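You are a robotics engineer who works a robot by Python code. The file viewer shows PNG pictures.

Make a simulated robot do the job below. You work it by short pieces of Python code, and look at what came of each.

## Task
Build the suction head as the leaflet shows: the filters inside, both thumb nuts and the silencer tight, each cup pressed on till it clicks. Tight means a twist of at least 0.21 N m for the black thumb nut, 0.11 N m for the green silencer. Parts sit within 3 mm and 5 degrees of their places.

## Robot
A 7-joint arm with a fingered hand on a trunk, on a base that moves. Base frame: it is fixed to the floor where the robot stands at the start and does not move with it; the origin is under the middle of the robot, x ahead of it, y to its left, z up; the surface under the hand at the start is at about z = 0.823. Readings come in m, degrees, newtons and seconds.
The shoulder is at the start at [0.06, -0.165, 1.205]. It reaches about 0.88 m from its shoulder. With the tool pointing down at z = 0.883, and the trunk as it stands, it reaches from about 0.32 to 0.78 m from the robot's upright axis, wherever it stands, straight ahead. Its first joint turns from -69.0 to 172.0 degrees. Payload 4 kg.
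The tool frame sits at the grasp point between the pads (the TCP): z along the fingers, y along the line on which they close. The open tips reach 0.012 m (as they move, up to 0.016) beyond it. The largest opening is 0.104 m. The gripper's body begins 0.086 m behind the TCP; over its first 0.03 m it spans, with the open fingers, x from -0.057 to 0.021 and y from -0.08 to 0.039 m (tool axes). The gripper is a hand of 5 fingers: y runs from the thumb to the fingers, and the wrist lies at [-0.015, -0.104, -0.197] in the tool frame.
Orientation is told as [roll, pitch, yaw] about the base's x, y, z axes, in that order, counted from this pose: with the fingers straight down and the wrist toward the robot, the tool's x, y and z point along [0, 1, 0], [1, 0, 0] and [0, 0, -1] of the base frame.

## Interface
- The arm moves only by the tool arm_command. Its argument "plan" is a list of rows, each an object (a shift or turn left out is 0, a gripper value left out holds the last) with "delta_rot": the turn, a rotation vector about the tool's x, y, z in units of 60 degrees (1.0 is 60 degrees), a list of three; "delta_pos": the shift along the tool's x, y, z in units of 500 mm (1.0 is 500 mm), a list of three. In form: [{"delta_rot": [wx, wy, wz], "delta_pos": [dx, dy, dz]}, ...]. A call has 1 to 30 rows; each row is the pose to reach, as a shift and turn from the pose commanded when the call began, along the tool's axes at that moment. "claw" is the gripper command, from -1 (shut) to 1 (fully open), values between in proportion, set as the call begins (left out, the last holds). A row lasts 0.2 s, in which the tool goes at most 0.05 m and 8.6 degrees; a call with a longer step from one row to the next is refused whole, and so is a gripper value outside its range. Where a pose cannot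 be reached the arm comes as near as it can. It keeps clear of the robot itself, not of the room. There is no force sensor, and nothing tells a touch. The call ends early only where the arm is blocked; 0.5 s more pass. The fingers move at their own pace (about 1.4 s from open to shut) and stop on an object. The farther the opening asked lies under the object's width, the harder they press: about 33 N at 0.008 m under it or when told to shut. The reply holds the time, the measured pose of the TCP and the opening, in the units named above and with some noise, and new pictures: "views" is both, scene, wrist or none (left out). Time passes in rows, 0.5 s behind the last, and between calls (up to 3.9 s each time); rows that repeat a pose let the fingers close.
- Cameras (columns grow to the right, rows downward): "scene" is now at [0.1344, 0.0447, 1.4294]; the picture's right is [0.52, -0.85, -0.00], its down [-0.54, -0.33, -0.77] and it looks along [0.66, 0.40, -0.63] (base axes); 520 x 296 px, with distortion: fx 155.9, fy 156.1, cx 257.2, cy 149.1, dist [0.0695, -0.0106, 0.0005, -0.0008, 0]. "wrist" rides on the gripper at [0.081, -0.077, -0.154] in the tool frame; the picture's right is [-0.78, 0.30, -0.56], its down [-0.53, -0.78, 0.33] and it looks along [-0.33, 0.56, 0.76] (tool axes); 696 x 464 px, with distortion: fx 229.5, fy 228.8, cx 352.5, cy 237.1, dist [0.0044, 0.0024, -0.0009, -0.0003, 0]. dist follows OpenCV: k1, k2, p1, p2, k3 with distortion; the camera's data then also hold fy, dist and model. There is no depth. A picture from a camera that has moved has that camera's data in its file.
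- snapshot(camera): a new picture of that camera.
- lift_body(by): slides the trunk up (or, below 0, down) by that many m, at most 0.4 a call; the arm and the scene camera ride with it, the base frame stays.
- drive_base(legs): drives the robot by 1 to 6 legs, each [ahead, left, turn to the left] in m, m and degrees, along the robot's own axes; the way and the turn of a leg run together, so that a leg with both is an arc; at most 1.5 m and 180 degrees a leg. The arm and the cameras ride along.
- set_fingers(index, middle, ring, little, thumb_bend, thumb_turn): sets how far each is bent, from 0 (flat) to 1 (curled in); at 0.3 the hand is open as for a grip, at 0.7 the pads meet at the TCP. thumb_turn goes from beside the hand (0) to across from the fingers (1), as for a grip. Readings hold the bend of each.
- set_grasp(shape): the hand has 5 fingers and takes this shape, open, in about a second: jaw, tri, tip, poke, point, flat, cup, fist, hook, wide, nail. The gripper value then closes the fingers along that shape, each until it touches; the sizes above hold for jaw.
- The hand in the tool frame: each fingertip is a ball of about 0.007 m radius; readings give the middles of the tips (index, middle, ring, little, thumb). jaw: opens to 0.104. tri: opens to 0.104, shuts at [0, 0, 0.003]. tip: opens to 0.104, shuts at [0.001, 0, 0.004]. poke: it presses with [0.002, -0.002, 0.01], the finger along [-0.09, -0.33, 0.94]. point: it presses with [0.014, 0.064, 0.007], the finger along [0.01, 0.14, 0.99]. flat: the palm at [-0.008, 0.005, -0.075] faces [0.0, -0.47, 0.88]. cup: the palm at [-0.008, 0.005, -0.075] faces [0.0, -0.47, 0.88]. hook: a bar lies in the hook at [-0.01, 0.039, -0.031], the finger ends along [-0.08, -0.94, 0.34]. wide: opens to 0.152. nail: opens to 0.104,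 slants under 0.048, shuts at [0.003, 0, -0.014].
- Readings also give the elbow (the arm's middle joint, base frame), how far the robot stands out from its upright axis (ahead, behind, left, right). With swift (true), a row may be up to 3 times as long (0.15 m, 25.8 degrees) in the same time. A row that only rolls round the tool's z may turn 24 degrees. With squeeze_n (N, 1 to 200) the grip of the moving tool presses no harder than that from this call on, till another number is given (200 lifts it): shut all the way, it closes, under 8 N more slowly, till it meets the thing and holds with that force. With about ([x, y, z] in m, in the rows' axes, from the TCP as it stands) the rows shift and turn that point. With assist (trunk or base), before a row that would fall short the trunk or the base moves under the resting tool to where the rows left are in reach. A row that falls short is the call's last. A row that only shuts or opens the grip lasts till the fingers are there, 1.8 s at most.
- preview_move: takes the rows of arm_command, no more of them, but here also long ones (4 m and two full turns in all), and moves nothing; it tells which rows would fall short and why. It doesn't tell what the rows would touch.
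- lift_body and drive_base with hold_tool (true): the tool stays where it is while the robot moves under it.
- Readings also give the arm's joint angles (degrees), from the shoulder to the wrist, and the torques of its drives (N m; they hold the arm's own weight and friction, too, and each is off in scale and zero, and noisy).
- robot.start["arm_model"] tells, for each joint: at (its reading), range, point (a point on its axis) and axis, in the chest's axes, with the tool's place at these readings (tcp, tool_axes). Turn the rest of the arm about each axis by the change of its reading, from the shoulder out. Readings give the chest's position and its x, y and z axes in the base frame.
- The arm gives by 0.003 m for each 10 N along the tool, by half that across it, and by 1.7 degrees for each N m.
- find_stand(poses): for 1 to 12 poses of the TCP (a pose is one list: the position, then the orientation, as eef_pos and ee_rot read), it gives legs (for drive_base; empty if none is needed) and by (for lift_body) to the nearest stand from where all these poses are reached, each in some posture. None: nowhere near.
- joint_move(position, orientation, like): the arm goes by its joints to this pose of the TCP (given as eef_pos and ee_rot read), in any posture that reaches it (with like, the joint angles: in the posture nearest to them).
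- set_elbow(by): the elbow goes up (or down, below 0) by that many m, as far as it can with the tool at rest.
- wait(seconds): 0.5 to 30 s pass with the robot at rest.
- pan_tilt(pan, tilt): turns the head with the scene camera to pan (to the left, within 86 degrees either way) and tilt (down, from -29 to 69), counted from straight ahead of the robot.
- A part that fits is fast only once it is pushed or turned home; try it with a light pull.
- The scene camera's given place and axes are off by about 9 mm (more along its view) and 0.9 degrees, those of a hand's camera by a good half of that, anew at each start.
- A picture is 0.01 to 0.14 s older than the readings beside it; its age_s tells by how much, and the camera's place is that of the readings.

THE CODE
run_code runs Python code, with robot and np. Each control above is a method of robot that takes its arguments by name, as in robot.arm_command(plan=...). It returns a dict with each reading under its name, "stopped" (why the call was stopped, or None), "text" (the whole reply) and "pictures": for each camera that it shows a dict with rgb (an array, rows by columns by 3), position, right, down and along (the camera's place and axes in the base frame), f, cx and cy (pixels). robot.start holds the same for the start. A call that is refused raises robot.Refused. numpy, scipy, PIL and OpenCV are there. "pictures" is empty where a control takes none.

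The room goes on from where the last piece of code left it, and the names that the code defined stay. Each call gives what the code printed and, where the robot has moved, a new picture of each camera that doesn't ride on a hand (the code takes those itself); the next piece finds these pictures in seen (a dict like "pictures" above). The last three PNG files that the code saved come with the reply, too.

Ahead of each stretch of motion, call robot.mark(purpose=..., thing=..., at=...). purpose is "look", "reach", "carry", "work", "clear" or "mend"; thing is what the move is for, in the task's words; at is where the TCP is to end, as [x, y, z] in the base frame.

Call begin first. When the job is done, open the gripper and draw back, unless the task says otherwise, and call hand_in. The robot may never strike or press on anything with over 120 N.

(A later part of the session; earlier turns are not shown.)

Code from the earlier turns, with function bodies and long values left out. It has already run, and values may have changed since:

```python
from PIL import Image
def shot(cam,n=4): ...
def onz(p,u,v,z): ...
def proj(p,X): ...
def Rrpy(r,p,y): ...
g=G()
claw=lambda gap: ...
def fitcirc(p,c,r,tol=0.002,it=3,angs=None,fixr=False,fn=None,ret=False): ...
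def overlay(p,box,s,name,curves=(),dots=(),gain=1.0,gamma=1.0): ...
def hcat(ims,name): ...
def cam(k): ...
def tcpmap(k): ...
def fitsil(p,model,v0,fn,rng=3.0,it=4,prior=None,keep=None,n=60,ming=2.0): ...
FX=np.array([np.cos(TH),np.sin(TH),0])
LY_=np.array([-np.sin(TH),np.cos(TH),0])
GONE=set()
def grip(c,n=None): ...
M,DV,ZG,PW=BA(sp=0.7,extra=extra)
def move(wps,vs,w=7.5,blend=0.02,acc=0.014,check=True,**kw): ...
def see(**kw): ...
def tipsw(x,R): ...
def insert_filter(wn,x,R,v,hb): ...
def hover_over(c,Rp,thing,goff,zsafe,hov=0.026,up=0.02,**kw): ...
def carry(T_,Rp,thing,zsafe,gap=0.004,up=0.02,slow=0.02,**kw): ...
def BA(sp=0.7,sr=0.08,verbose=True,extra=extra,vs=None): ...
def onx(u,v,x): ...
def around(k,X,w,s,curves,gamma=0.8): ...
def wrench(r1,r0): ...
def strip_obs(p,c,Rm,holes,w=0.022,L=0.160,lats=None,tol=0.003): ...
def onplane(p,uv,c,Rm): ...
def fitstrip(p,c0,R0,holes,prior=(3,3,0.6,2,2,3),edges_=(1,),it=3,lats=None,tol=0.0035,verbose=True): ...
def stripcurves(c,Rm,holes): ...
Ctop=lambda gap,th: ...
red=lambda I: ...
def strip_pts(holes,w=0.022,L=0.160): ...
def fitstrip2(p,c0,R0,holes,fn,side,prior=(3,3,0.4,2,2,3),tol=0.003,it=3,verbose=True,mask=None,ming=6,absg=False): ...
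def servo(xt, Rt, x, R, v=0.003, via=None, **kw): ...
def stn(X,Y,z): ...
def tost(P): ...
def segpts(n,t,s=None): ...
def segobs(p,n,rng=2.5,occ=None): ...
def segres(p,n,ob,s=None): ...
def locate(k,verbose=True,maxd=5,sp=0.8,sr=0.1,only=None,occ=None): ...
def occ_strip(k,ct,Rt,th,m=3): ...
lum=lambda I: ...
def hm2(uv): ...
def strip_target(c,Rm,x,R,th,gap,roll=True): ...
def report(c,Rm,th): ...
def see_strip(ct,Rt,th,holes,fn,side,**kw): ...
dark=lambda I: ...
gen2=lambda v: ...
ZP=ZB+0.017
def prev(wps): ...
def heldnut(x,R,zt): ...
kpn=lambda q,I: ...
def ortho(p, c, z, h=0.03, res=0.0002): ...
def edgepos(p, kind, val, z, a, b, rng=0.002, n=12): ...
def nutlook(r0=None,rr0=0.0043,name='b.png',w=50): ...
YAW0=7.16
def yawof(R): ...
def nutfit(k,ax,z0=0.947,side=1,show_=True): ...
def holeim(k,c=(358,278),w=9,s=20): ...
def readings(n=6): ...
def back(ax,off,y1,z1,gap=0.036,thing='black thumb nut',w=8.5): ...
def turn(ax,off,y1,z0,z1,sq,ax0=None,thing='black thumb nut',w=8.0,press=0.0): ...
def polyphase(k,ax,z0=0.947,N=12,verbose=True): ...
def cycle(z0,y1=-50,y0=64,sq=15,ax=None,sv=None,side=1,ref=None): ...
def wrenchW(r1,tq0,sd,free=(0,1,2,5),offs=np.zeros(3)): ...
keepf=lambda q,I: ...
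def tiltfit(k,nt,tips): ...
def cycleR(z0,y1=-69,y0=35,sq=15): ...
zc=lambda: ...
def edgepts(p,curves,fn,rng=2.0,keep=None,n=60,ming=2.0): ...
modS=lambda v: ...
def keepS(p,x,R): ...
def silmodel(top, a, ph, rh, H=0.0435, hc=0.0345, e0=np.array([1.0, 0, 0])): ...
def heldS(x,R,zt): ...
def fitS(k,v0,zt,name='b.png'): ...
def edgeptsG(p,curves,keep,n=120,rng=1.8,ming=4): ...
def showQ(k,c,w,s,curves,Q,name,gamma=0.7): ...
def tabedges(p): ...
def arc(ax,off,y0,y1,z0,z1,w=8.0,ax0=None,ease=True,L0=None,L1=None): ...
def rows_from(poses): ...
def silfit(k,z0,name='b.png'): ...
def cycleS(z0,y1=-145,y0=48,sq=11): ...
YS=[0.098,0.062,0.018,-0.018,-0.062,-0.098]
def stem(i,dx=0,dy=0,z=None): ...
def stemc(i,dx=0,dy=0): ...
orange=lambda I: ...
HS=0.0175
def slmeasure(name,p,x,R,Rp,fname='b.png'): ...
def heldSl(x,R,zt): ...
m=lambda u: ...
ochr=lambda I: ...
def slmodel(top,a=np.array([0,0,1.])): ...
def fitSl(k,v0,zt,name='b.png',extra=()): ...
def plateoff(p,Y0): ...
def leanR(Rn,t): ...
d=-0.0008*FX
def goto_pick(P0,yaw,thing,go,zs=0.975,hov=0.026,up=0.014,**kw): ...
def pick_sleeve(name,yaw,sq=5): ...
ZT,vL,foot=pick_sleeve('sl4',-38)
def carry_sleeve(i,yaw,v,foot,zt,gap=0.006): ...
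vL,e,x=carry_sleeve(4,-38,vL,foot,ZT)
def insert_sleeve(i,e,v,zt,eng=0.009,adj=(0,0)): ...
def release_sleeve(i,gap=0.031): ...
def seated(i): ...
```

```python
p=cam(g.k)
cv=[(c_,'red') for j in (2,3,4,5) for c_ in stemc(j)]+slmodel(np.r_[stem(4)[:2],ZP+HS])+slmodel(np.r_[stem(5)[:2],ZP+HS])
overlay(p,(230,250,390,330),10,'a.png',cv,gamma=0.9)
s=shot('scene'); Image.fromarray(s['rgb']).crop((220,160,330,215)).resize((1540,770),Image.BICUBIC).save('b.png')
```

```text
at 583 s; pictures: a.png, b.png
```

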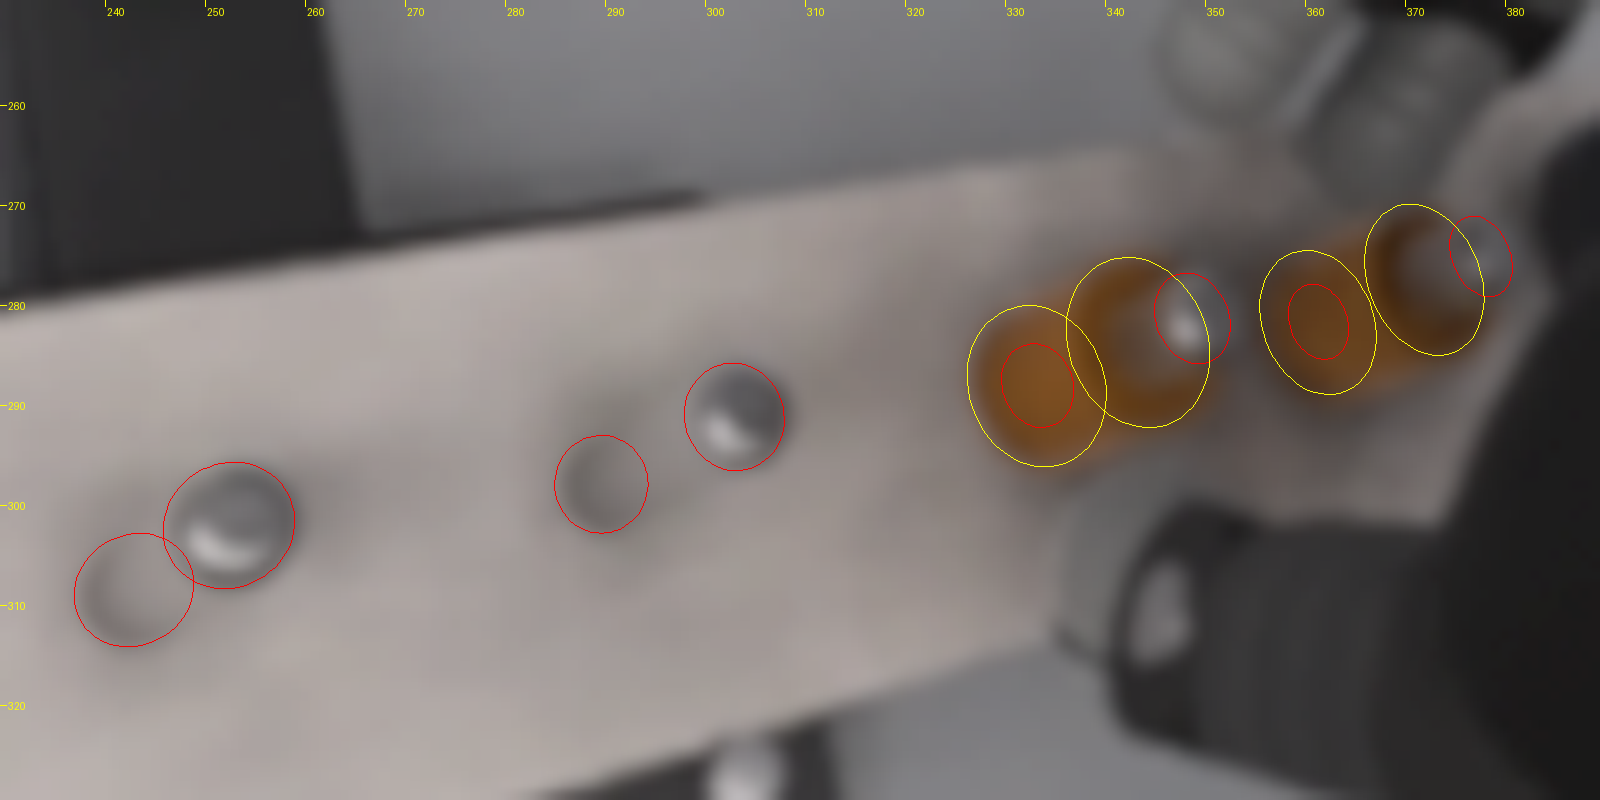

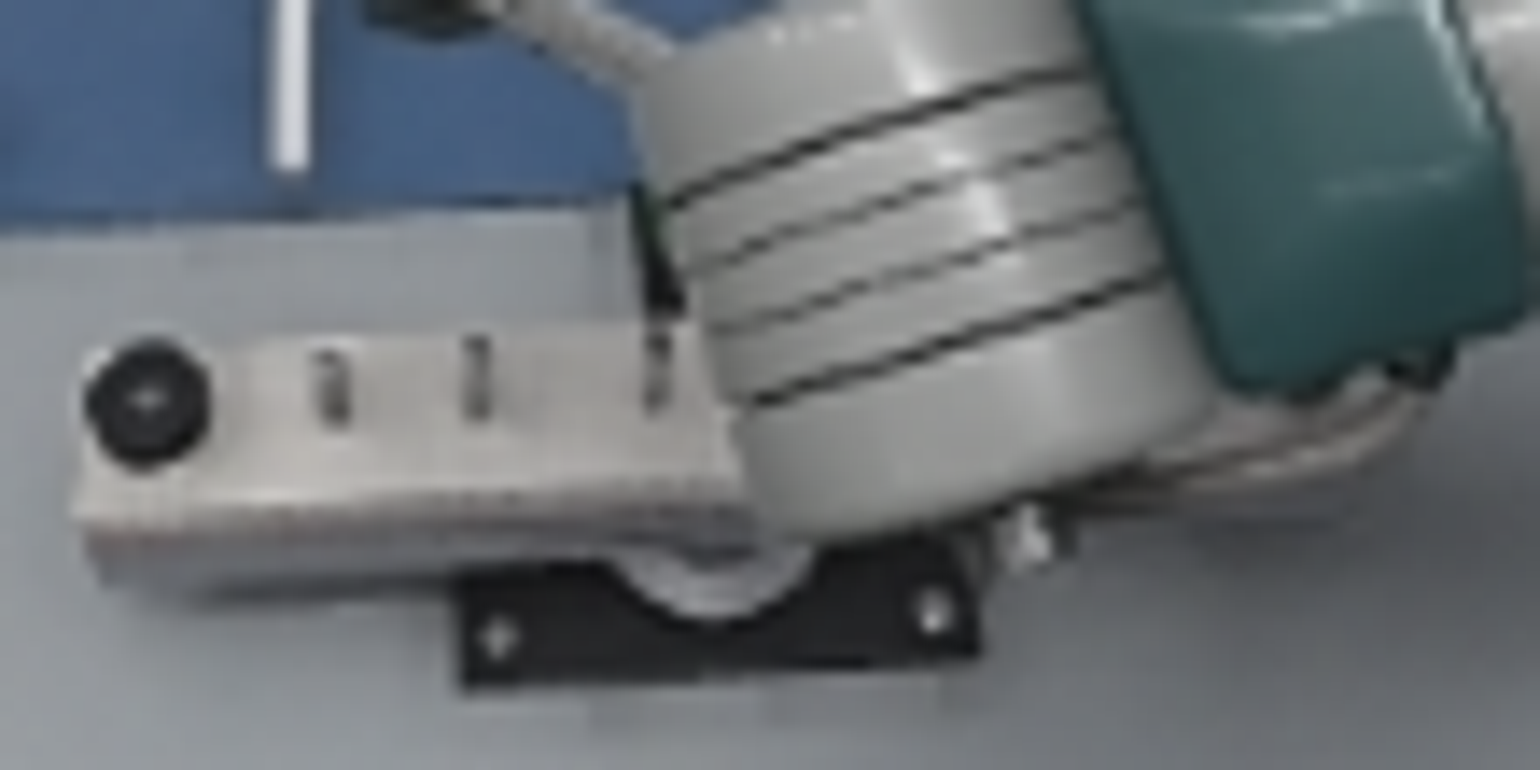

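```python
pk=onz(cam('W111'),np.array([300.,322.5]),0.8614); pk=np.array(pk).ravel(); d=tost(pk)-tost(PW['sl3']); az=np.degrees(np.arctan2(d[1],d[0])); print(d,az)
for s_,pg in (('sl1','peg1'),('sl2','peg2')): d=tost(PW[pg])-tost(PW[s_]); print(s_,d,np.degrees(np.arctan2(d[1],d[0])))
assert -40<az<-10
GO=np.array([-0.0006,0.0008,-0.0018])
ZT,vL,foot=pick_sleeve('sl3',round(az))
assert abs(vL[0])<3 and abs(vL[1])<3 and np.abs(vL[2:]).max()<9
Image.open('b.png').save('c.png')
vL,e,x=carry_sleeve(3,-30,vL,foot,ZT)
```

```text
Traceback (most recent call last):
  File "code161", line 1, in <module>
    pk=onz(cam('W111'),np.array([300.,322.5]),0.8614); pk=np.array(pk).ravel(); d=tost(pk)-tost(PW['sl3']); az=np.degrees(np.arctan2(d[1],d[0])); print(d,az)
TypeError: onz() missing 1 required positional argument: 'z'
at 583 s; pictures: none, as the robot has not moved
```

```python
pk=np.array(onz(cam('W111'),300.,322.5,0.8614)).ravel(); d=tost(pk)-tost(PW['sl3']); az=np.degrees(np.arctan2(d[1],d[0])); print(d,az)
for s_,pg in (('sl1','peg1'),('sl2','peg2')): d=tost(PW[pg])-tost(PW[s_]); print(s_,d,np.degrees(np.arctan2(d[1],d[0])))
assert -40<az<-10
GO=np.array([-0.0006,0.0008,-0.0018])
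ZT,vL,foot=pick_sleeve('sl3',round(az))
assert abs(vL[0])<3 and abs(vL[1])<3 and np.abs(vL[2:]).max()<9
Image.open('b.png').save('c.png')
vL,e,x=carry_sleeve(3,-30,vL,foot,ZT)
```

```text
[ 0.0122 -0.0151 -0.0129] -51.09669491584497
sl1 [-0.0044 -0.021  -0.013 ] -101.75170955502448
sl2 [-0.0049 -0.0161 -0.0129] -106.98817364096304
Traceback (most recent call last):
  File "code162", line 3, in <module>
    assert -40<az<-10
           ^^^^^^^^^^
AssertionError
at 583 s; pictures: none, as the robot has not moved
```

```python
GO=np.array([-0.0006,0.0008,-0.0016])
ZT,vL,foot=pick_sleeve('sl3',-50)
assert abs(vL[0])<3 and abs(vL[1])<3 and np.abs(vL[2:]).max()<9
Image.open('b.png').save('c.png')
vL,e,x=carry_sleeve(3,-32,vL,foot,ZT)
```

```text
t 586.0 pos [0.6131 0.0108 0.8984] rot [0.0, -0.1, -42.8] err mm [-0.7 -0.1 -0.3] gap 0.0308 q [94.2, 37.7, -117.1, 78.4, -121.2, 70.8, -76.6] tq [20.04, 0.68, 5.78, -1.85, -0.56, 0.01, 0.13] chest z 1.2104
W142 n 6 {'matN': 0.4, 'matR': 0.0} sd [0.43 0.29 0.36] TCP [0.6129 0.0108 0.8983] vs cmd [-0.9 -0.1 -0.3] rot [-0.13 -0.11 -0.02]
sl3 hole [0.614  0.0102 0.8743] 0.0038 outline [614.1  10. ] 0.12 60 map [0.614  0.0099 0.8743]
t 587.7 pos [0.6157 0.0111 0.8735] rot [0.0, 0.0, -42.8] err mm [ 0.9 -0.1  0.5] gap 0.0308 q [91.3, 36.5, -117.4, 75.9, -122.4, 68.6, -75.7] tq [19.6, 0.28, 5.6, -2.24, -0.41, -0.16, 0.13] chest z 1.2104
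grip t 589.2 gap 0.006 tips [0.0099, 0.0078, 0.0036] [-0.0095, 0.0116, 0.0052] [-0.0006, -0.0127, 0.0031] tq [20.13, 1.07, 6.06, -2.19, -0.39, 0.13, 0.03]
W143 n 5 {'matN': 0.3} sd [0.44 0.25 0.33] TCP [0.6148 0.0116 0.8721] vs cmd [-0.   0.4 -0.9] rot [-0.11 -0.23  0.  ]
top in tool [-0.0016  0.0005 -0.0022]
sleeve [-2.59 -0.92  1.07 -3.12] hole r 0.0038 0.15 23 foot in tool [-0.0023 -0.0019  0.0153] world [0.6119 0.0112 0.8568]
t 593.1 pos [0.3442 0.1442 0.9768] rot [-1.1, -2.5, -24.8] err mm [ 0.1 -0.1  0.3] gap 0.0064 q [105.5, 35.1, -114.2, 136.6, -120.5, 98.8, -46.2] tq [14.58, 0.69, 5.28, -0.84, -0.37, 0.36, 0.07] chest z 1.2088
W144 n 9 {'baseN': -0.2, 'baseL': 1.1, 'tabR': -0.2, 'matN': 0.2, 'matR': -0.0, 'tableN': 0.2, 'bodyNb': -0.0} sd [0.35 0.42 0.41] TCP [0.3434 0.145  0.9792] vs cmd [-0.6  0.6  2.6] rot [-0.15  0.17  0.05]
sleeve [-3.15 -0.33  3.76 -4.5 ] hole r 0.0040 0.1 23 foot in tool [-0.002  -0.0017  0.0153] world [0.3415 0.1433 0.9638]
foot-stem st [-0.52  0.82  8.64] [-23.18, 21.27]
at 593 s; pictures: scene, c.png, b.png, a.png
```

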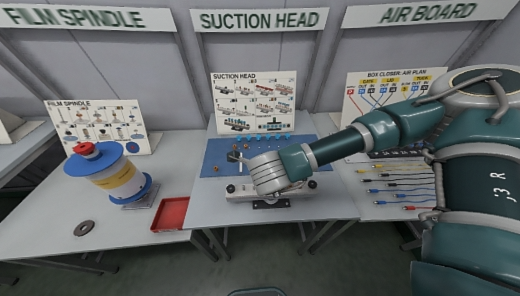

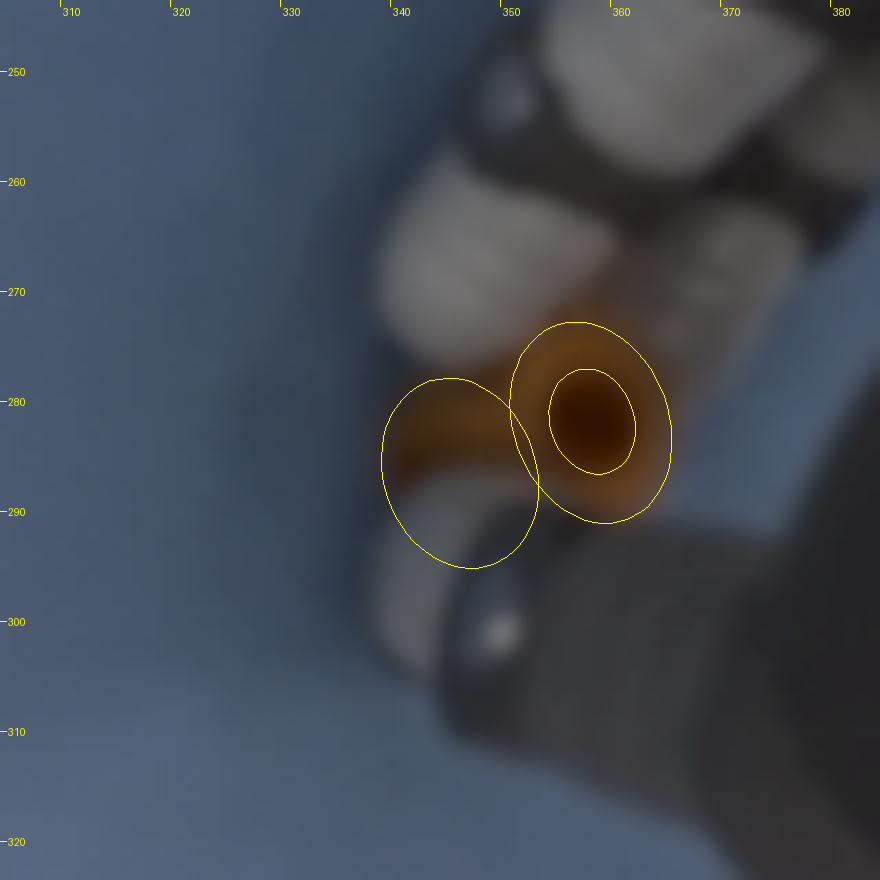

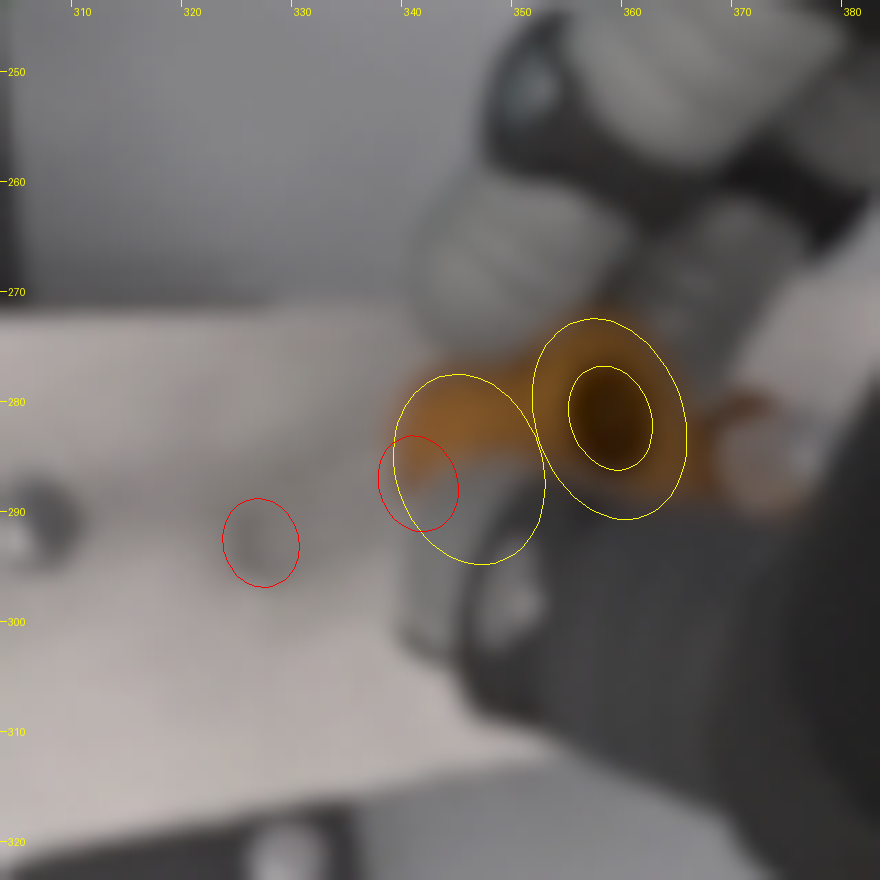

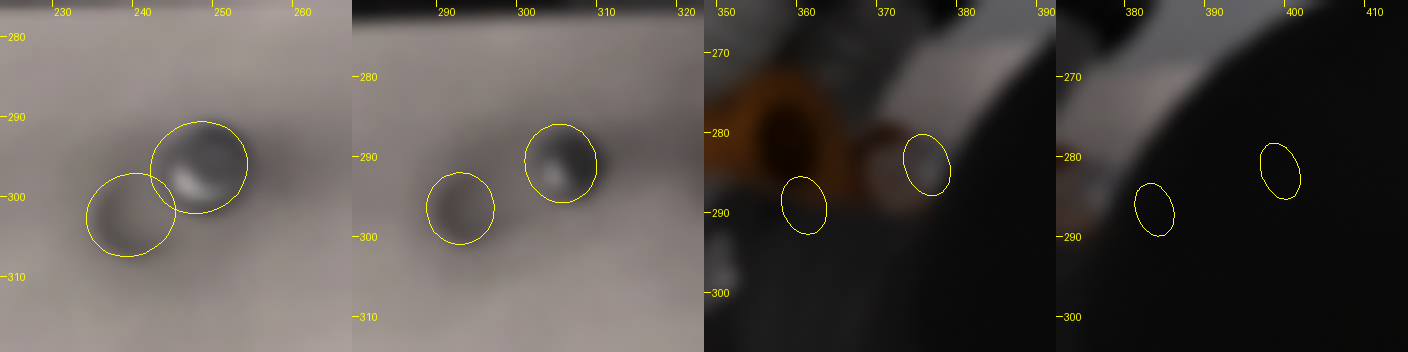

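```python
v1,dz=insert_sleeve(3,e,vL,ZT,adj=(-0.0002,-0.0004))
def entered(dz): 
    t=g.r['fingertips']; return dz<2.0 and (t[0][1]+t[1][1])/2-t[4][1]<0.0195
print(entered(dz))
if entered(dz): release_sleeve(3); ok=seated(3)
```

```text
t 595.2 pos [0.3449 0.1447 0.9629] rot [-1.1, -2.5, -24.8] err mm [0.4 1.5 4. ] gap 0.0066 q [103.5, 35.0, -116.0, 135.9, -123.5, 98.0, -45.5] tq [12.61, 1.47, 3.11, -1.43, -0.14, 0.42, 0.0] chest z 1.2102
W145 n 9 {'baseN': -0.1, 'baseL': 0.7, 'tabR': -0.5, 'matN': 0.2, 'matR': 0.0, 'tableN': 0.3, 'bodyNb': -0.2} sd [0.34 0.38 0.41] TCP [0.3433 0.1432 0.9626] vs cmd [-1.3  0.   3.7] rot [-0.06  0.18  0.13]
sleeve [ -1.77   2.37   7.73 -25.09] hole r 0.0047 0.16 16 foot in tool [ 0.0006 -0.0053  0.0153] world [0.3392 0.1454 0.947 ]
foot-stem st [-2.6  3.2 -8.2] dz 1.0 [-1.61  3.12  7.15 -0.14  0.21 -0.15] [0.008, 0.0046, 0.0018] [-0.0074, 0.0081, 0.0039] [0.0023, -0.009, 0.0018]
True
grip t 596.3 gap 0.0298 tips [0.0088, 0.0226, 0.0038] [-0.0085, 0.0214, 0.0041] [-0.0001, -0.0239, 0.0029] tq [15.14, 0.13, 5.3, -0.76, -0.37, 0.39, 0.02]
W146 n 9 {'baseN': -0.1, 'baseL': 1.2, 'tabR': -0.3, 'matN': 0.2, 'matR': -0.0, 'tableN': 0.1, 'bodyNb': 0.0} sd [0.3  0.37 0.35] TCP [0.3446 0.1428 0.9596] vs cmd [ 0.1 -0.4  0.7] rot [-0.16  0.26  0.  ]
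seated offset [-0.3 -2. ] 0.2 31
at 596 s; pictures: scene, b.png, a.png
```

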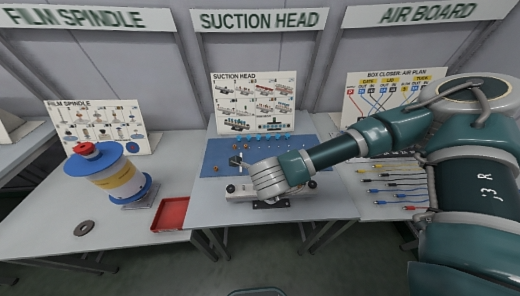

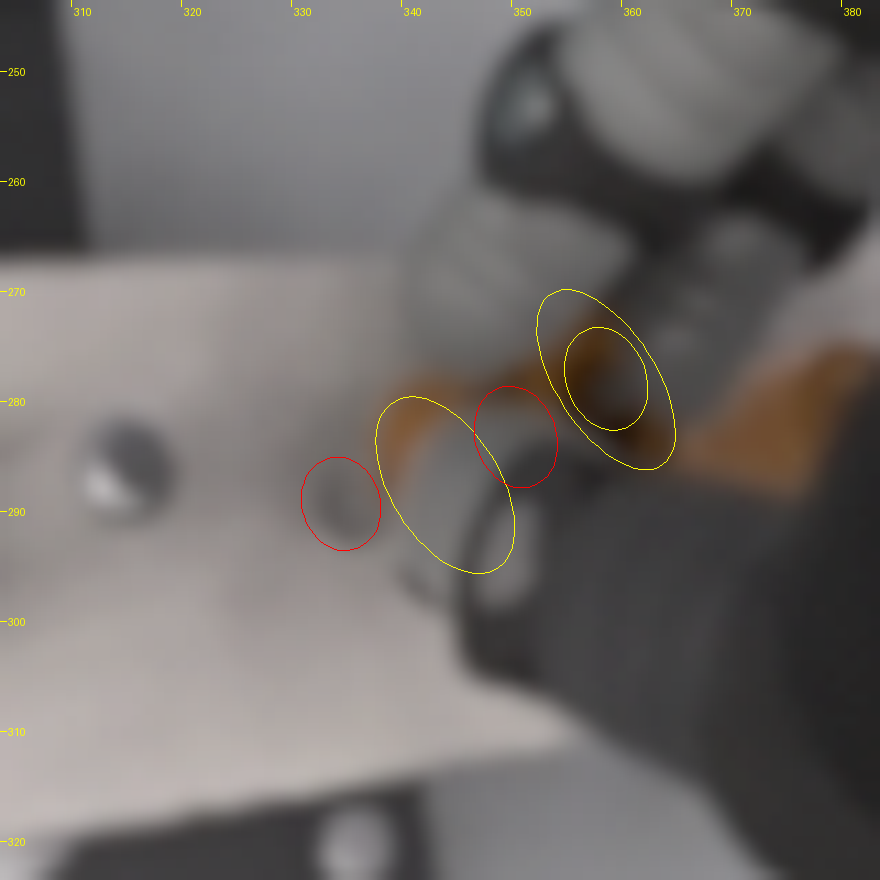

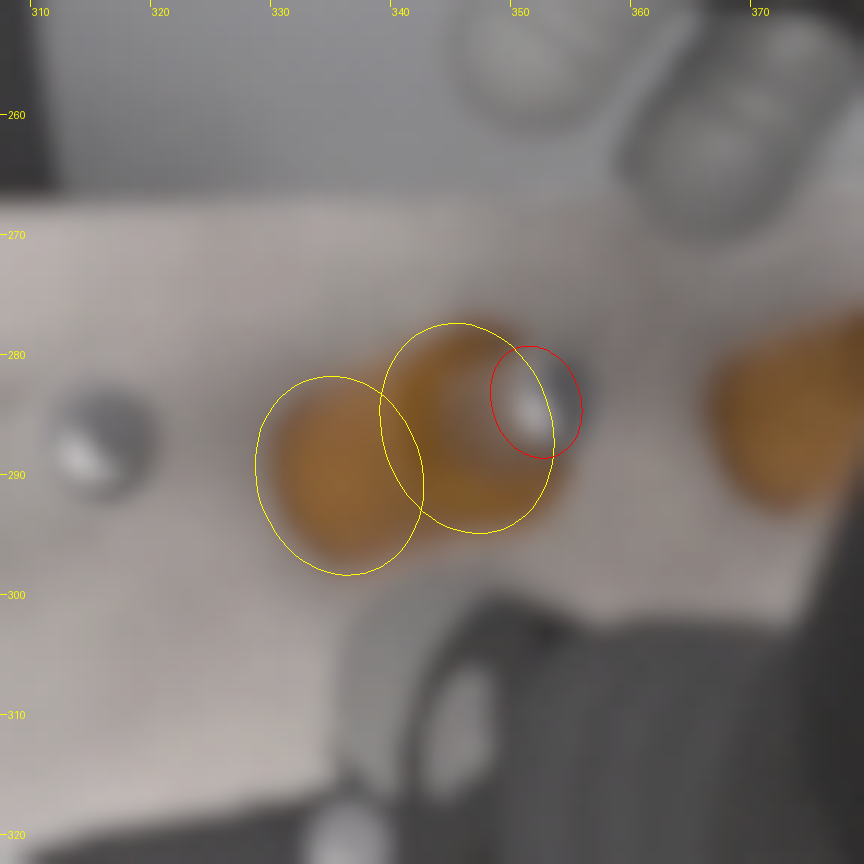

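```python
ZT,vL,foot=pick_sleeve('sl2',-103)
assert abs(vL[0])<3.5 and abs(vL[1])<3.5 and np.abs(vL[2:]).max()<9
Image.open('b.png').save('c.png')
vL,e,x=carry_sleeve(2,-32,vL,foot,ZT)
```

```text
Traceback (most recent call last):
  File "code165", line 1, in <module>
    ZT,vL,foot=pick_sleeve('sl2',-103)
               ~~~~~~~~~~~^^^^^^^^^^^^
  File "code156", line 9, in pick_sleeve
    Rp=goto_pick(PW[name],yaw,'orange sleeve',GO)
  File "code156", line 6, in goto_pick
    r=move([(a,g.R),(b+np.r_[d*0.004,0.004],g.R),(np.r_[T_[:2]-d*0.012,max(0.945,T_[2]+hov+0.035)],Rp),(T_+[0,0,hov],Rp)],[0.008,0.018,0.045,0.014],blend=[0.002,0.008,0.03],**kw)
  File "code35", line 25, in move
    if not t.startswith('every row is in reach'): raise Exception(t)
                                                  ^^^^^^^^^^^^^^^^^^
Exception: would fall short: row 13, 14, 15, 16, 17, 18, 19 (row 13: the arm is stretched; short by 0.004 m and 1.0 degrees; no clear posture reaches the last pose from here; it does with the base 0.1 m ahead and 0.0 to the left; it does with the tool turned by [19.0, -23.0, 0.0] degrees about the base axes; with assist the robot looks for a place from which the rows are in reach)
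fingertips at the last pose, as now bent (base frame): [[0.602, 0.263, 0.894], [0.585, 0.265, 0.894], [0.572, 0.296, 0.953], [0.561, 0.298, 0.96], [0.598, 0.31, 0.895]]
at 596 s; pictures: scene
```

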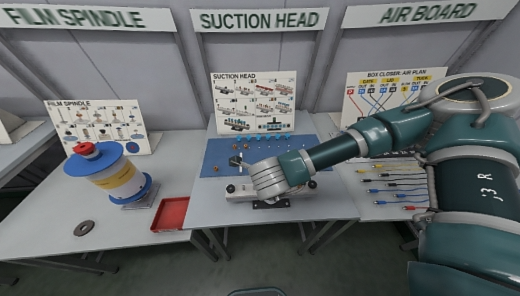

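```python
GO=np.array([-0.0006,0.0008,-0.0008])
Rp=goto_pick(PW['sl2'],-48,'orange sleeve',GO,claw=claw(0.027),hov=0.030)
p,x,R=see(); c,T_=slmeasure('sl2',p,x,R,Rp,fname='a.png')
print('cup2 in tool',Rp.T@(PW['cup2']-T_),'peg2',Rp.T@(PW['peg2']-T_),g.r['fingertips'])
Image.fromarray(p['rgb']).resize((1392,928),Image.BICUBIC).save('b.png')
```

```text
t 599.6 pos [0.595  0.2865 0.9026] rot [-0.2, -0.2, -40.6] err mm [-0.7  0.5 -0.9] gap 0.0258 q [89.2, 1.0, -111.5, 55.5, -115.0, 82.1, -70.5] tq [22.13, 1.22, 4.99, -2.61, -0.5, 0.06, 0.03] chest z 1.2102
W147 n 6 {'matN': 0.2} sd [0.39 0.33 0.45] TCP [0.5952 0.2867 0.9019] vs cmd [-0.5  0.7 -1.6] rot [-0.16 -0.05  0.3 ]
sl2 hole [0.596  0.2851 0.8743] 0.0037 outline [596.  284.9] 0.16 60 map [0.5959 0.285  0.8743]
cup2 in tool [ 0.026   0.0465 -0.0116] peg2 [-0.0151  0.0095  0.0121] [[0.0094, 0.0216, 0.0043], [-0.009, 0.0201, 0.0048], [-0.0249, -0.0068, -0.0553], [-0.0368, -0.0078, -0.0602], [0.0001, -0.0214, 0.0025]]
at 600 s; pictures: scene, a.png, b.png
```

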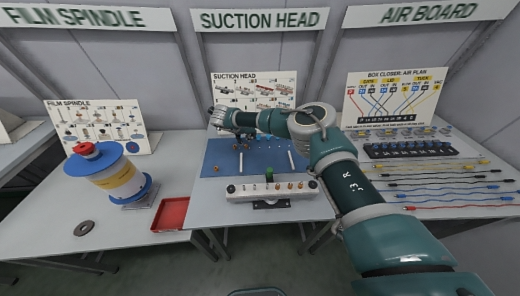

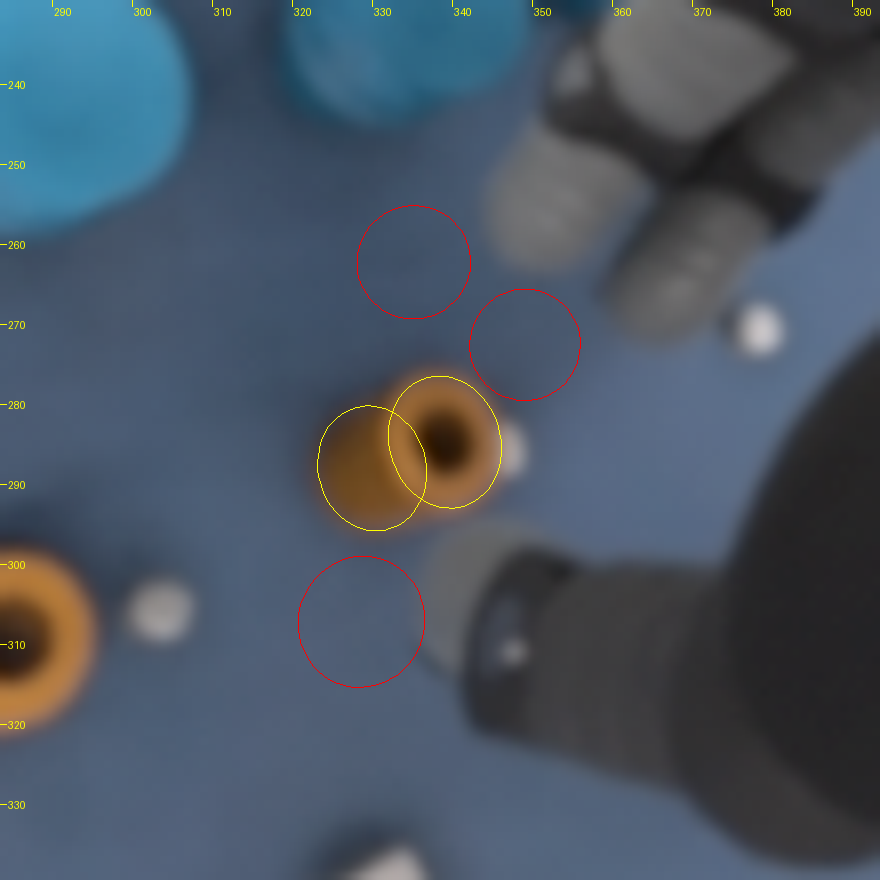

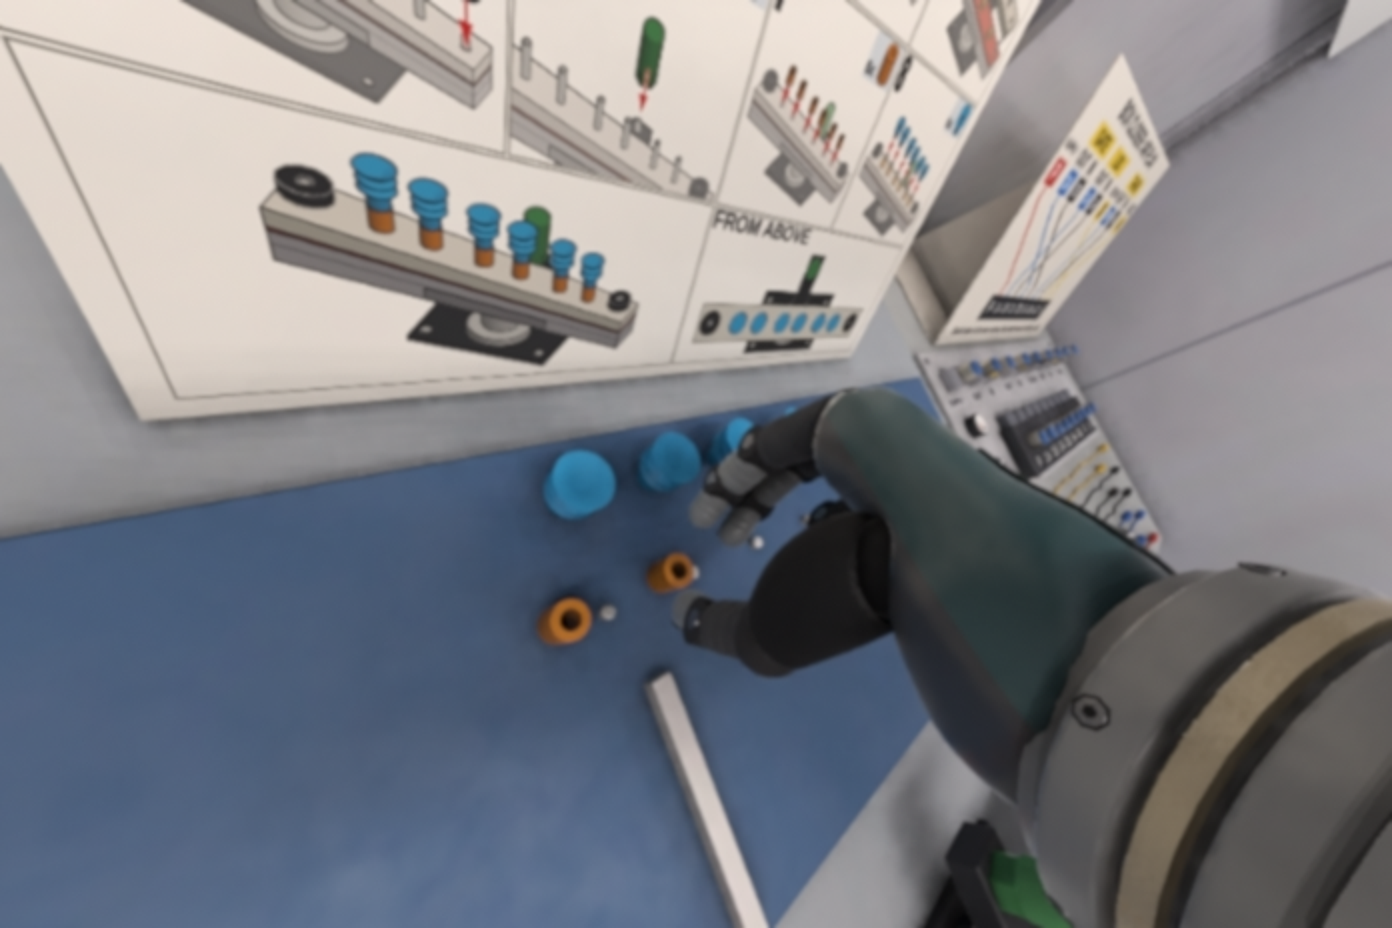

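```python
def grab_sleeve(name,c,T_,Rp,x,R,sq=5):
    ez=x[2]-g.x[2]
    servo(T_+[0,0,0.35*ez],Rp,x,R,v=0.006); GONE.add(name); grip(-1,sq)
    p,x,R=see(); zt=(R.T@(c-x))[2]; print('top in tool',R.T@(c-x))
    v,foot=fitSl(g.k,[-0.5,0.5,0,0],zt,name='c.png'); return zt,v,foot
ZT,vL,foot=grab_sleeve('sl2',c,T_,Rp,x,R)
assert abs(vL[0])<3.5 and abs(vL[1])<3.5 and np.abs(vL[2:]).max()<9 and ZT<0.0006
vL,e,x=carry_sleeve(2,-32,vL,foot,ZT)
```

```text
t 601.4 pos [0.5979 0.2871 0.8737] rot [-0.1, -0.1, -41.2] err mm [ 1.6  1.9 -0.8] gap 0.0258 q [86.2, -0.2, -112.6, 52.4, -116.1, 79.9, -70.0] tq [22.38, 0.4, 4.53, -2.31, -0.5, 0.15, 0.07] chest z 1.2102
grip t 602.7 gap 0.0049 tips [0.0096, 0.0093, 0.0039] [-0.0076, 0.0109, 0.0042] [0.0001, -0.0124, 0.0028] tq [22.0, 0.25, 4.83, -2.36, -0.46, 0.14, 0.08]
W148 n 6 {'matN': 0.3} sd [0.36 0.25 0.44] TCP [0.5968 0.2854 0.8731] vs cmd [ 0.5  0.2 -1.4] rot [-0.27 -0.13  0.03]
top in tool [-0.0008 -0.0003 -0.0012]
sleeve [-0.63 -0.52 -0.8  -3.46] hole r 0.0038 0.06 25 foot in tool [-0.0009 -0.0016  0.0163] world [0.595  0.2858 0.8568]
t 606.7 pos [0.3379 0.1783 0.978 ] rot [0.6, -2.6, -24.9] err mm [-0.5 -0.3  0.5] gap 0.0059 q [104.0, 29.0, -112.0, 134.6, -118.9, 100.1, -41.7] tq [15.04, 0.17, 5.29, -1.36, -0.29, 0.42, 0.17] chest z 1.2097
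W149 n 9 {'baseN': -0.0, 'baseL': 1.0, 'tabF': 0.2, 'matN': 0.3, 'matR': -0.1, 'tableN': 0.5, 'bodyNb': -0.5} sd [0.35 0.5  0.43] TCP [0.3379 0.1783 0.9789] vs cmd [-0.5 -0.3  1.4] rot [0.07 0.48 0.05]
sleeve [-0.65 -0.    0.03 -2.11] hole r 0.0042 0.1 27 foot in tool [-0.0006 -0.0006  0.0163] world [0.3377 0.1778 0.9626]
foot-stem st [ 0.02 -0.47  7.43] [-23.55, 21.45]
at 607 s; pictures: scene, c.png, b.png, a.png
```

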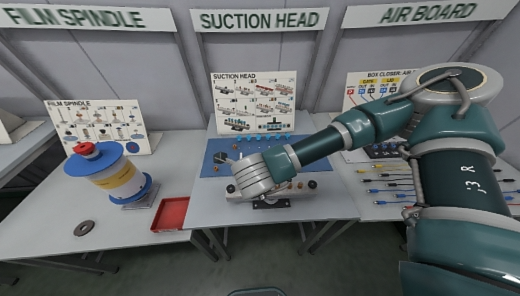

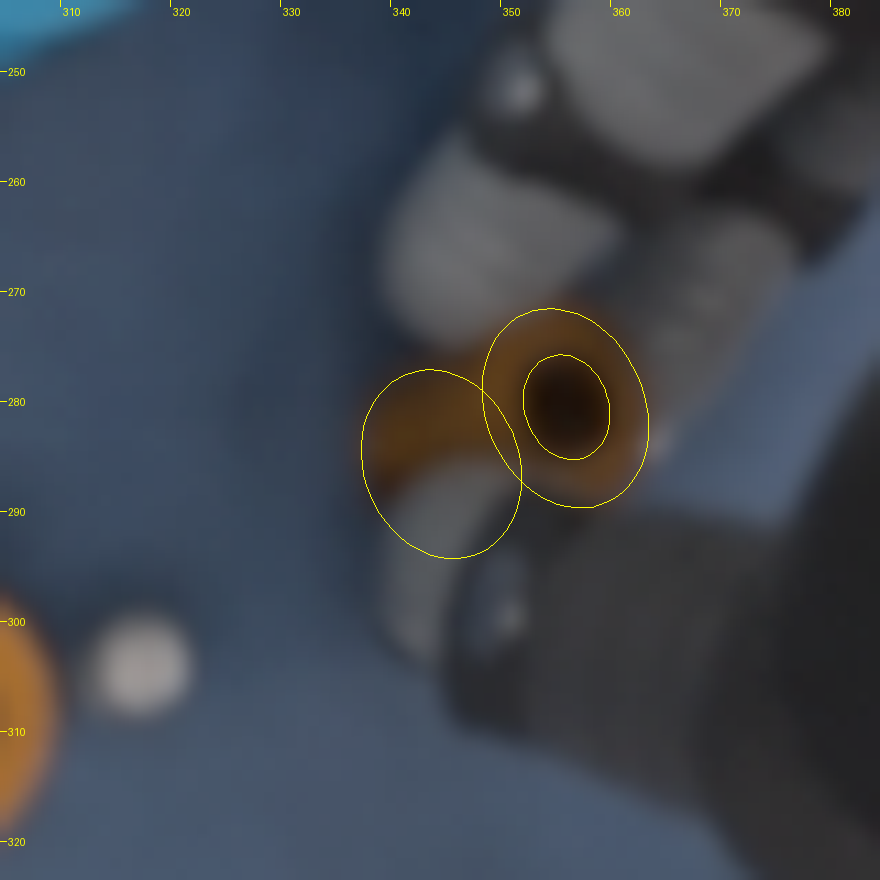

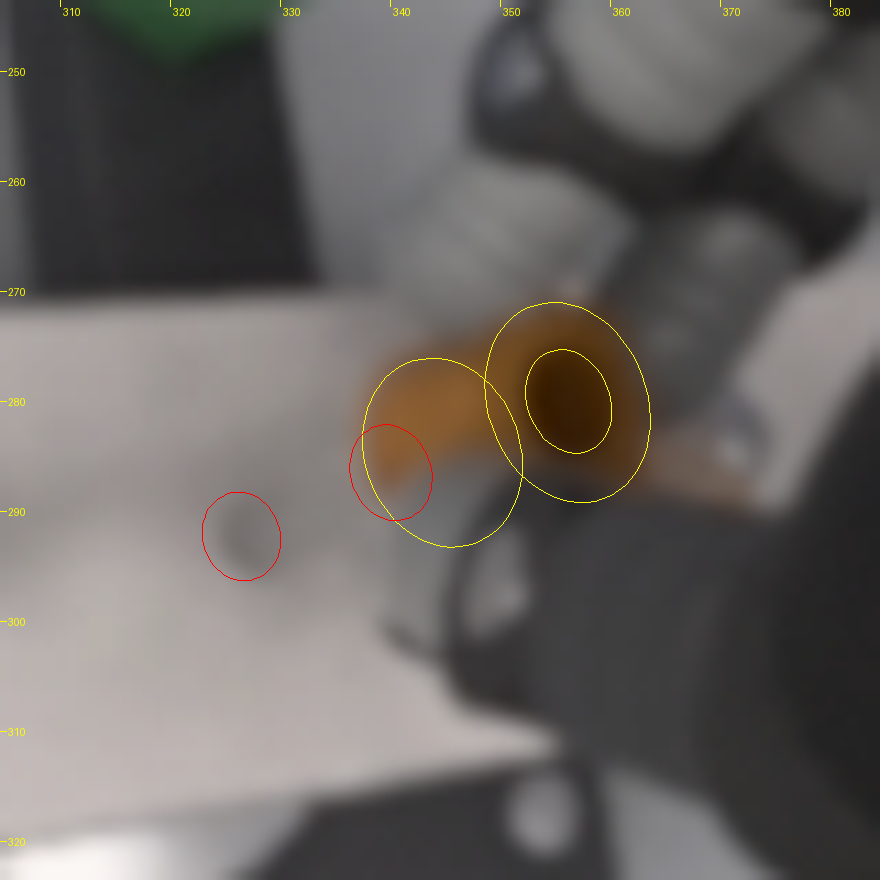

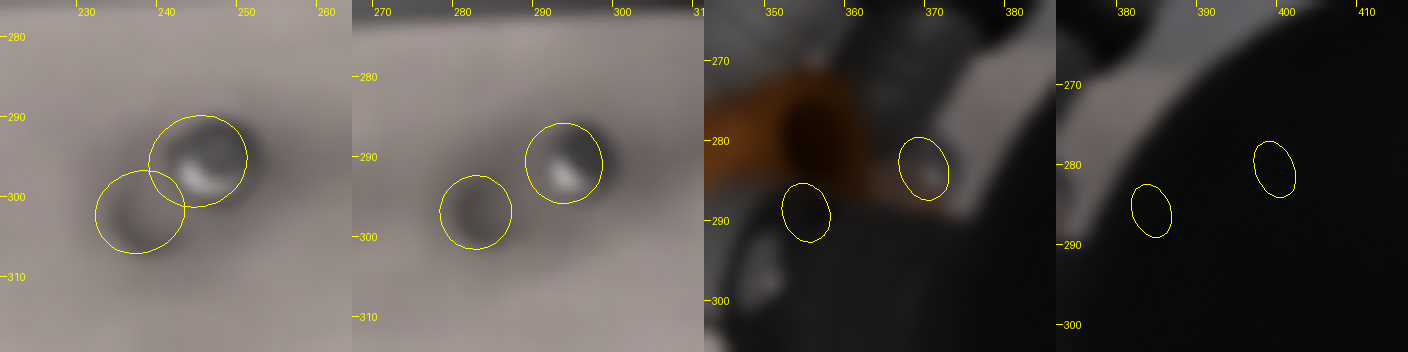

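```python
def stemoff(p,js):
    out=[]
    for j in js:
        o=fitcirc(p,stem(j,z=ZP+0.0252),0.0039,tol=0.0018,it=4,fixr=True,fn=lambda I:I.mean(-1))
        if o is not None: out.append(np.r_[(tost(o[0])-tost(stem(j)))[:2]*1e3,o[2],o[3]])
    return np.array(out).round(2)
print(stemoff(cam(g.k),[0,1]),stemoff(cam('W144'),[1,2]),stemoff(cam('W139'),[2,3]),stemoff(cam('W133'),[3,4]))
v1,dz=insert_sleeve(2,e,vL,ZT,eng=0.0068,adj=(-0.0001,-0.0010))
print(entered(dz))
if entered(dz): release_sleeve(2,gap=0.029); ok=seated(2)
```

```text
[[-0.4  -1.56  0.25 48.  ]
 [-0.62 -1.06  0.32 43.  ]] [[-0.32 -0.81  0.21 48.  ]
 [-0.39 -0.98  0.15 48.  ]] [[ 0.11 -0.35  0.19 48.  ]
 [-0.19 -0.25  0.21 48.  ]] [[-0.39 -0.51  0.15 48.  ]
 [-0.53 -0.73  0.18 48.  ]]
t 608.8 pos [0.3372 0.179  0.9648] rot [0.6, -2.9, -24.8] err mm [-1.2  1.   1.5] gap 0.0057 q [102.4, 28.6, -113.6, 134.4, -121.5, 99.8, -40.5] tq [14.96, 1.01, 4.95, -1.85, -0.59, 0.48, 0.14] chest z 1.2097
W150 n 9 {'baseN': 0.1, 'baseL': 1.3, 'tabR': -0.3, 'matN': 0.5, 'matR': -0.1, 'tableN': 0.5, 'bodyNb': -1.0} sd [0.4  0.53 0.43] TCP [0.3372 0.1777 0.9648] vs cmd [-1.2 -0.3  1.5] rot [ 0.12 -0.    0.08]
sleeve [ -0.99   3.3    5.09 -26.15] hole r 0.0046 0.2 26 foot in tool [ 0.0006 -0.0047  0.0163] world [0.334  0.18   0.9483]
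foot-stem st [-3.4  2.2 -6.9] dz 0.1 [-2.06  2.87  1.34 -0.54 -0.02 -0.33] [0.0095, 0.0068, 0.0032] [-0.0085, 0.0074, 0.0032] [-0.0001, -0.0093, 0.0024]
True
grip t 610.2 gap 0.0285 tips [0.0095, 0.0214, 0.004] [-0.0093, 0.022, 0.0041] [0.0004, -0.0221, 0.0033] tq [15.34, 0.58, 5.43, -0.37, -0.35, 0.46, 0.06]
W151 n 9 {'baseN': 0.1, 'baseL': 1.3, 'matN': 0.5, 'matR': -0.1, 'tableN': 0.4, 'bodyNb': -1.4} sd [0.42 0.57 0.46] TCP [0.3376 0.1777 0.964 ] vs cmd [-0.8 -0.3  0.7] rot [ 0.13 -0.08  0.02]
seated offset [-0.2 -2.2] 0.16 33
at 610 s; pictures: scene, b.png, a.png
```

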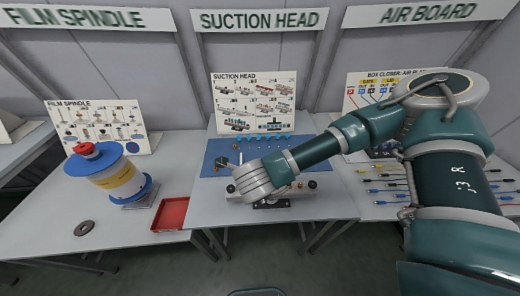

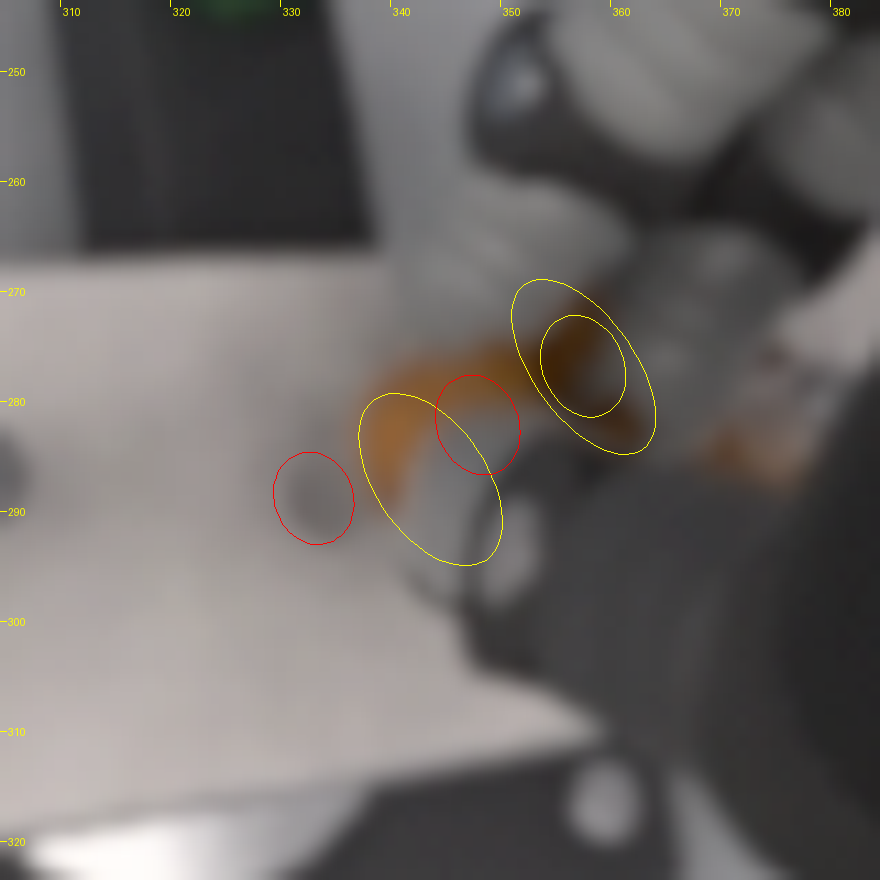

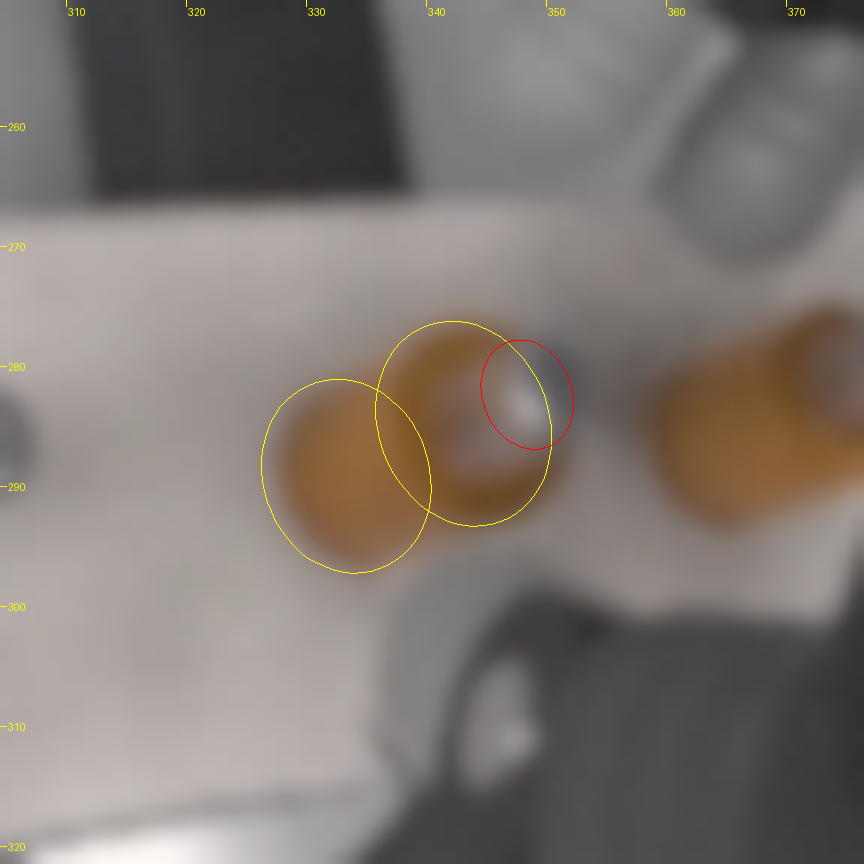

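```python
def pick_sleeve(name,yaw,sq=5):
    Rp=goto_pick(PW[name],yaw,'orange sleeve',GO)
    p,x,R=see(); c,T_=slmeasure(name,p,x,R,Rp,fname='a.png')
    assert np.linalg.norm(c-PW[name])<0.002
    return grab_sleeve(name,c,T_,Rp,x,R,sq)
GO=np.array([-0.0006,0.0008,-0.0012])
ZT,vL,foot=pick_sleeve('sl1',25)
assert abs(vL[0])<3.5 and abs(vL[1])<3.5 and np.abs(vL[2:]).max()<9 and ZT<0.0006
vL,e,x=carry_sleeve(1,22,vL,foot,ZT); print(stemoff(cam(g.k),[0]))
```

```text
t 613.9 pos [0.5883 0.3401 0.8978] rot [0.1, 0.1, 31.9] err mm [ 0.6  0.5 -1.3] gap 0.0286 q [90.2, 12.8, -111.9, 67.6, -108.1, 39.7, -135.0] tq [21.94, 0.81, 6.83, -1.94, -0.18, -0.67, 0.06] chest z 1.2102
W152 n 5 {'matN': -0.1, 'matL': 0.2} sd [0.29 0.29 0.21] TCP [0.5878 0.3403 0.8979] vs cmd [ 0.1  0.7 -1.3] rot [ 0.01  0.21 -0.22]
sl1 hole [0.5886 0.3395 0.8743] 0.0039 outline [588.9 339.5] 0.25 60 map [0.5887 0.3395 0.8743]
t 615.5 pos [0.5882 0.3387 0.8734] rot [-0.5, 0.1, 32.5] err mm [ 0.5 -0.2 -0.5] gap 0.0286 q [87.9, 12.1, -112.8, 66.0, -110.1, 37.8, -134.6] tq [21.96, 0.54, 6.74, -2.15, -0.21, -0.71, 0.18] chest z 1.2102
grip t 616.8 gap 0.0086 tips [0.0089, 0.0081, 0.0036] [-0.0094, 0.0099, 0.0036] [-0.0007, -0.0136, 0.003] tq [21.59, 1.12, 6.36, -1.96, -0.13, -0.66, 0.09]
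W153 n 3 {'matL': 0.1} sd [0.34 0.3  0.42] TCP [0.5878 0.339  0.8735] vs cmd [ 0.1  0.1 -0.5] rot [-0.36  0.06  0.03]
top in tool [-0.0001  0.0011 -0.0009]
sleeve [-1.47 -0.86  0.66 -1.75] hole r 0.0041 0.07 27 foot in tool [-0.0013 -0.0014  0.0166] world [0.5874 0.3371 0.8568]
t 620.9 pos [0.3306 0.2229 0.9764] rot [-0.8, -1.2, 29.5] err mm [-1.5 -0.7 -1.4] gap 0.0067 q [105.9, 40.5, -115.2, 137.7, -133.6, 65.8, -91.6] tq [14.3, 0.77, 5.84, -0.81, -0.54, -0.07, 0.16] chest z 1.2107
W154 n 4 {'baseN': 0.1, 'baseL': 0.3, 'baseR': 0.2, 'matN': 0.3, 'matL': 0.0, 'matR': -0.5, 'tableN': -0.1, 'bodyNb': -0.0} sd [0.34 0.49 0.46] TCP [0.3321 0.2227 0.977 ] vs cmd [-0.  -0.9 -0.8] rot [-0.24  0.12  0.31]
sleeve [-1.34  0.05  0.12 -4.55] hole r 0.0041 0.06 26 foot in tool [-0.0013 -0.0013  0.0166] world [0.332  0.2209 0.9604]
foot-stem st [-0.29 -0.98  5.22] [-21.88, 22.11]
[[ 0.01 -1.1   0.32 46.  ]]
at 621 s; pictures: scene, c.png, b.png, a.png
```

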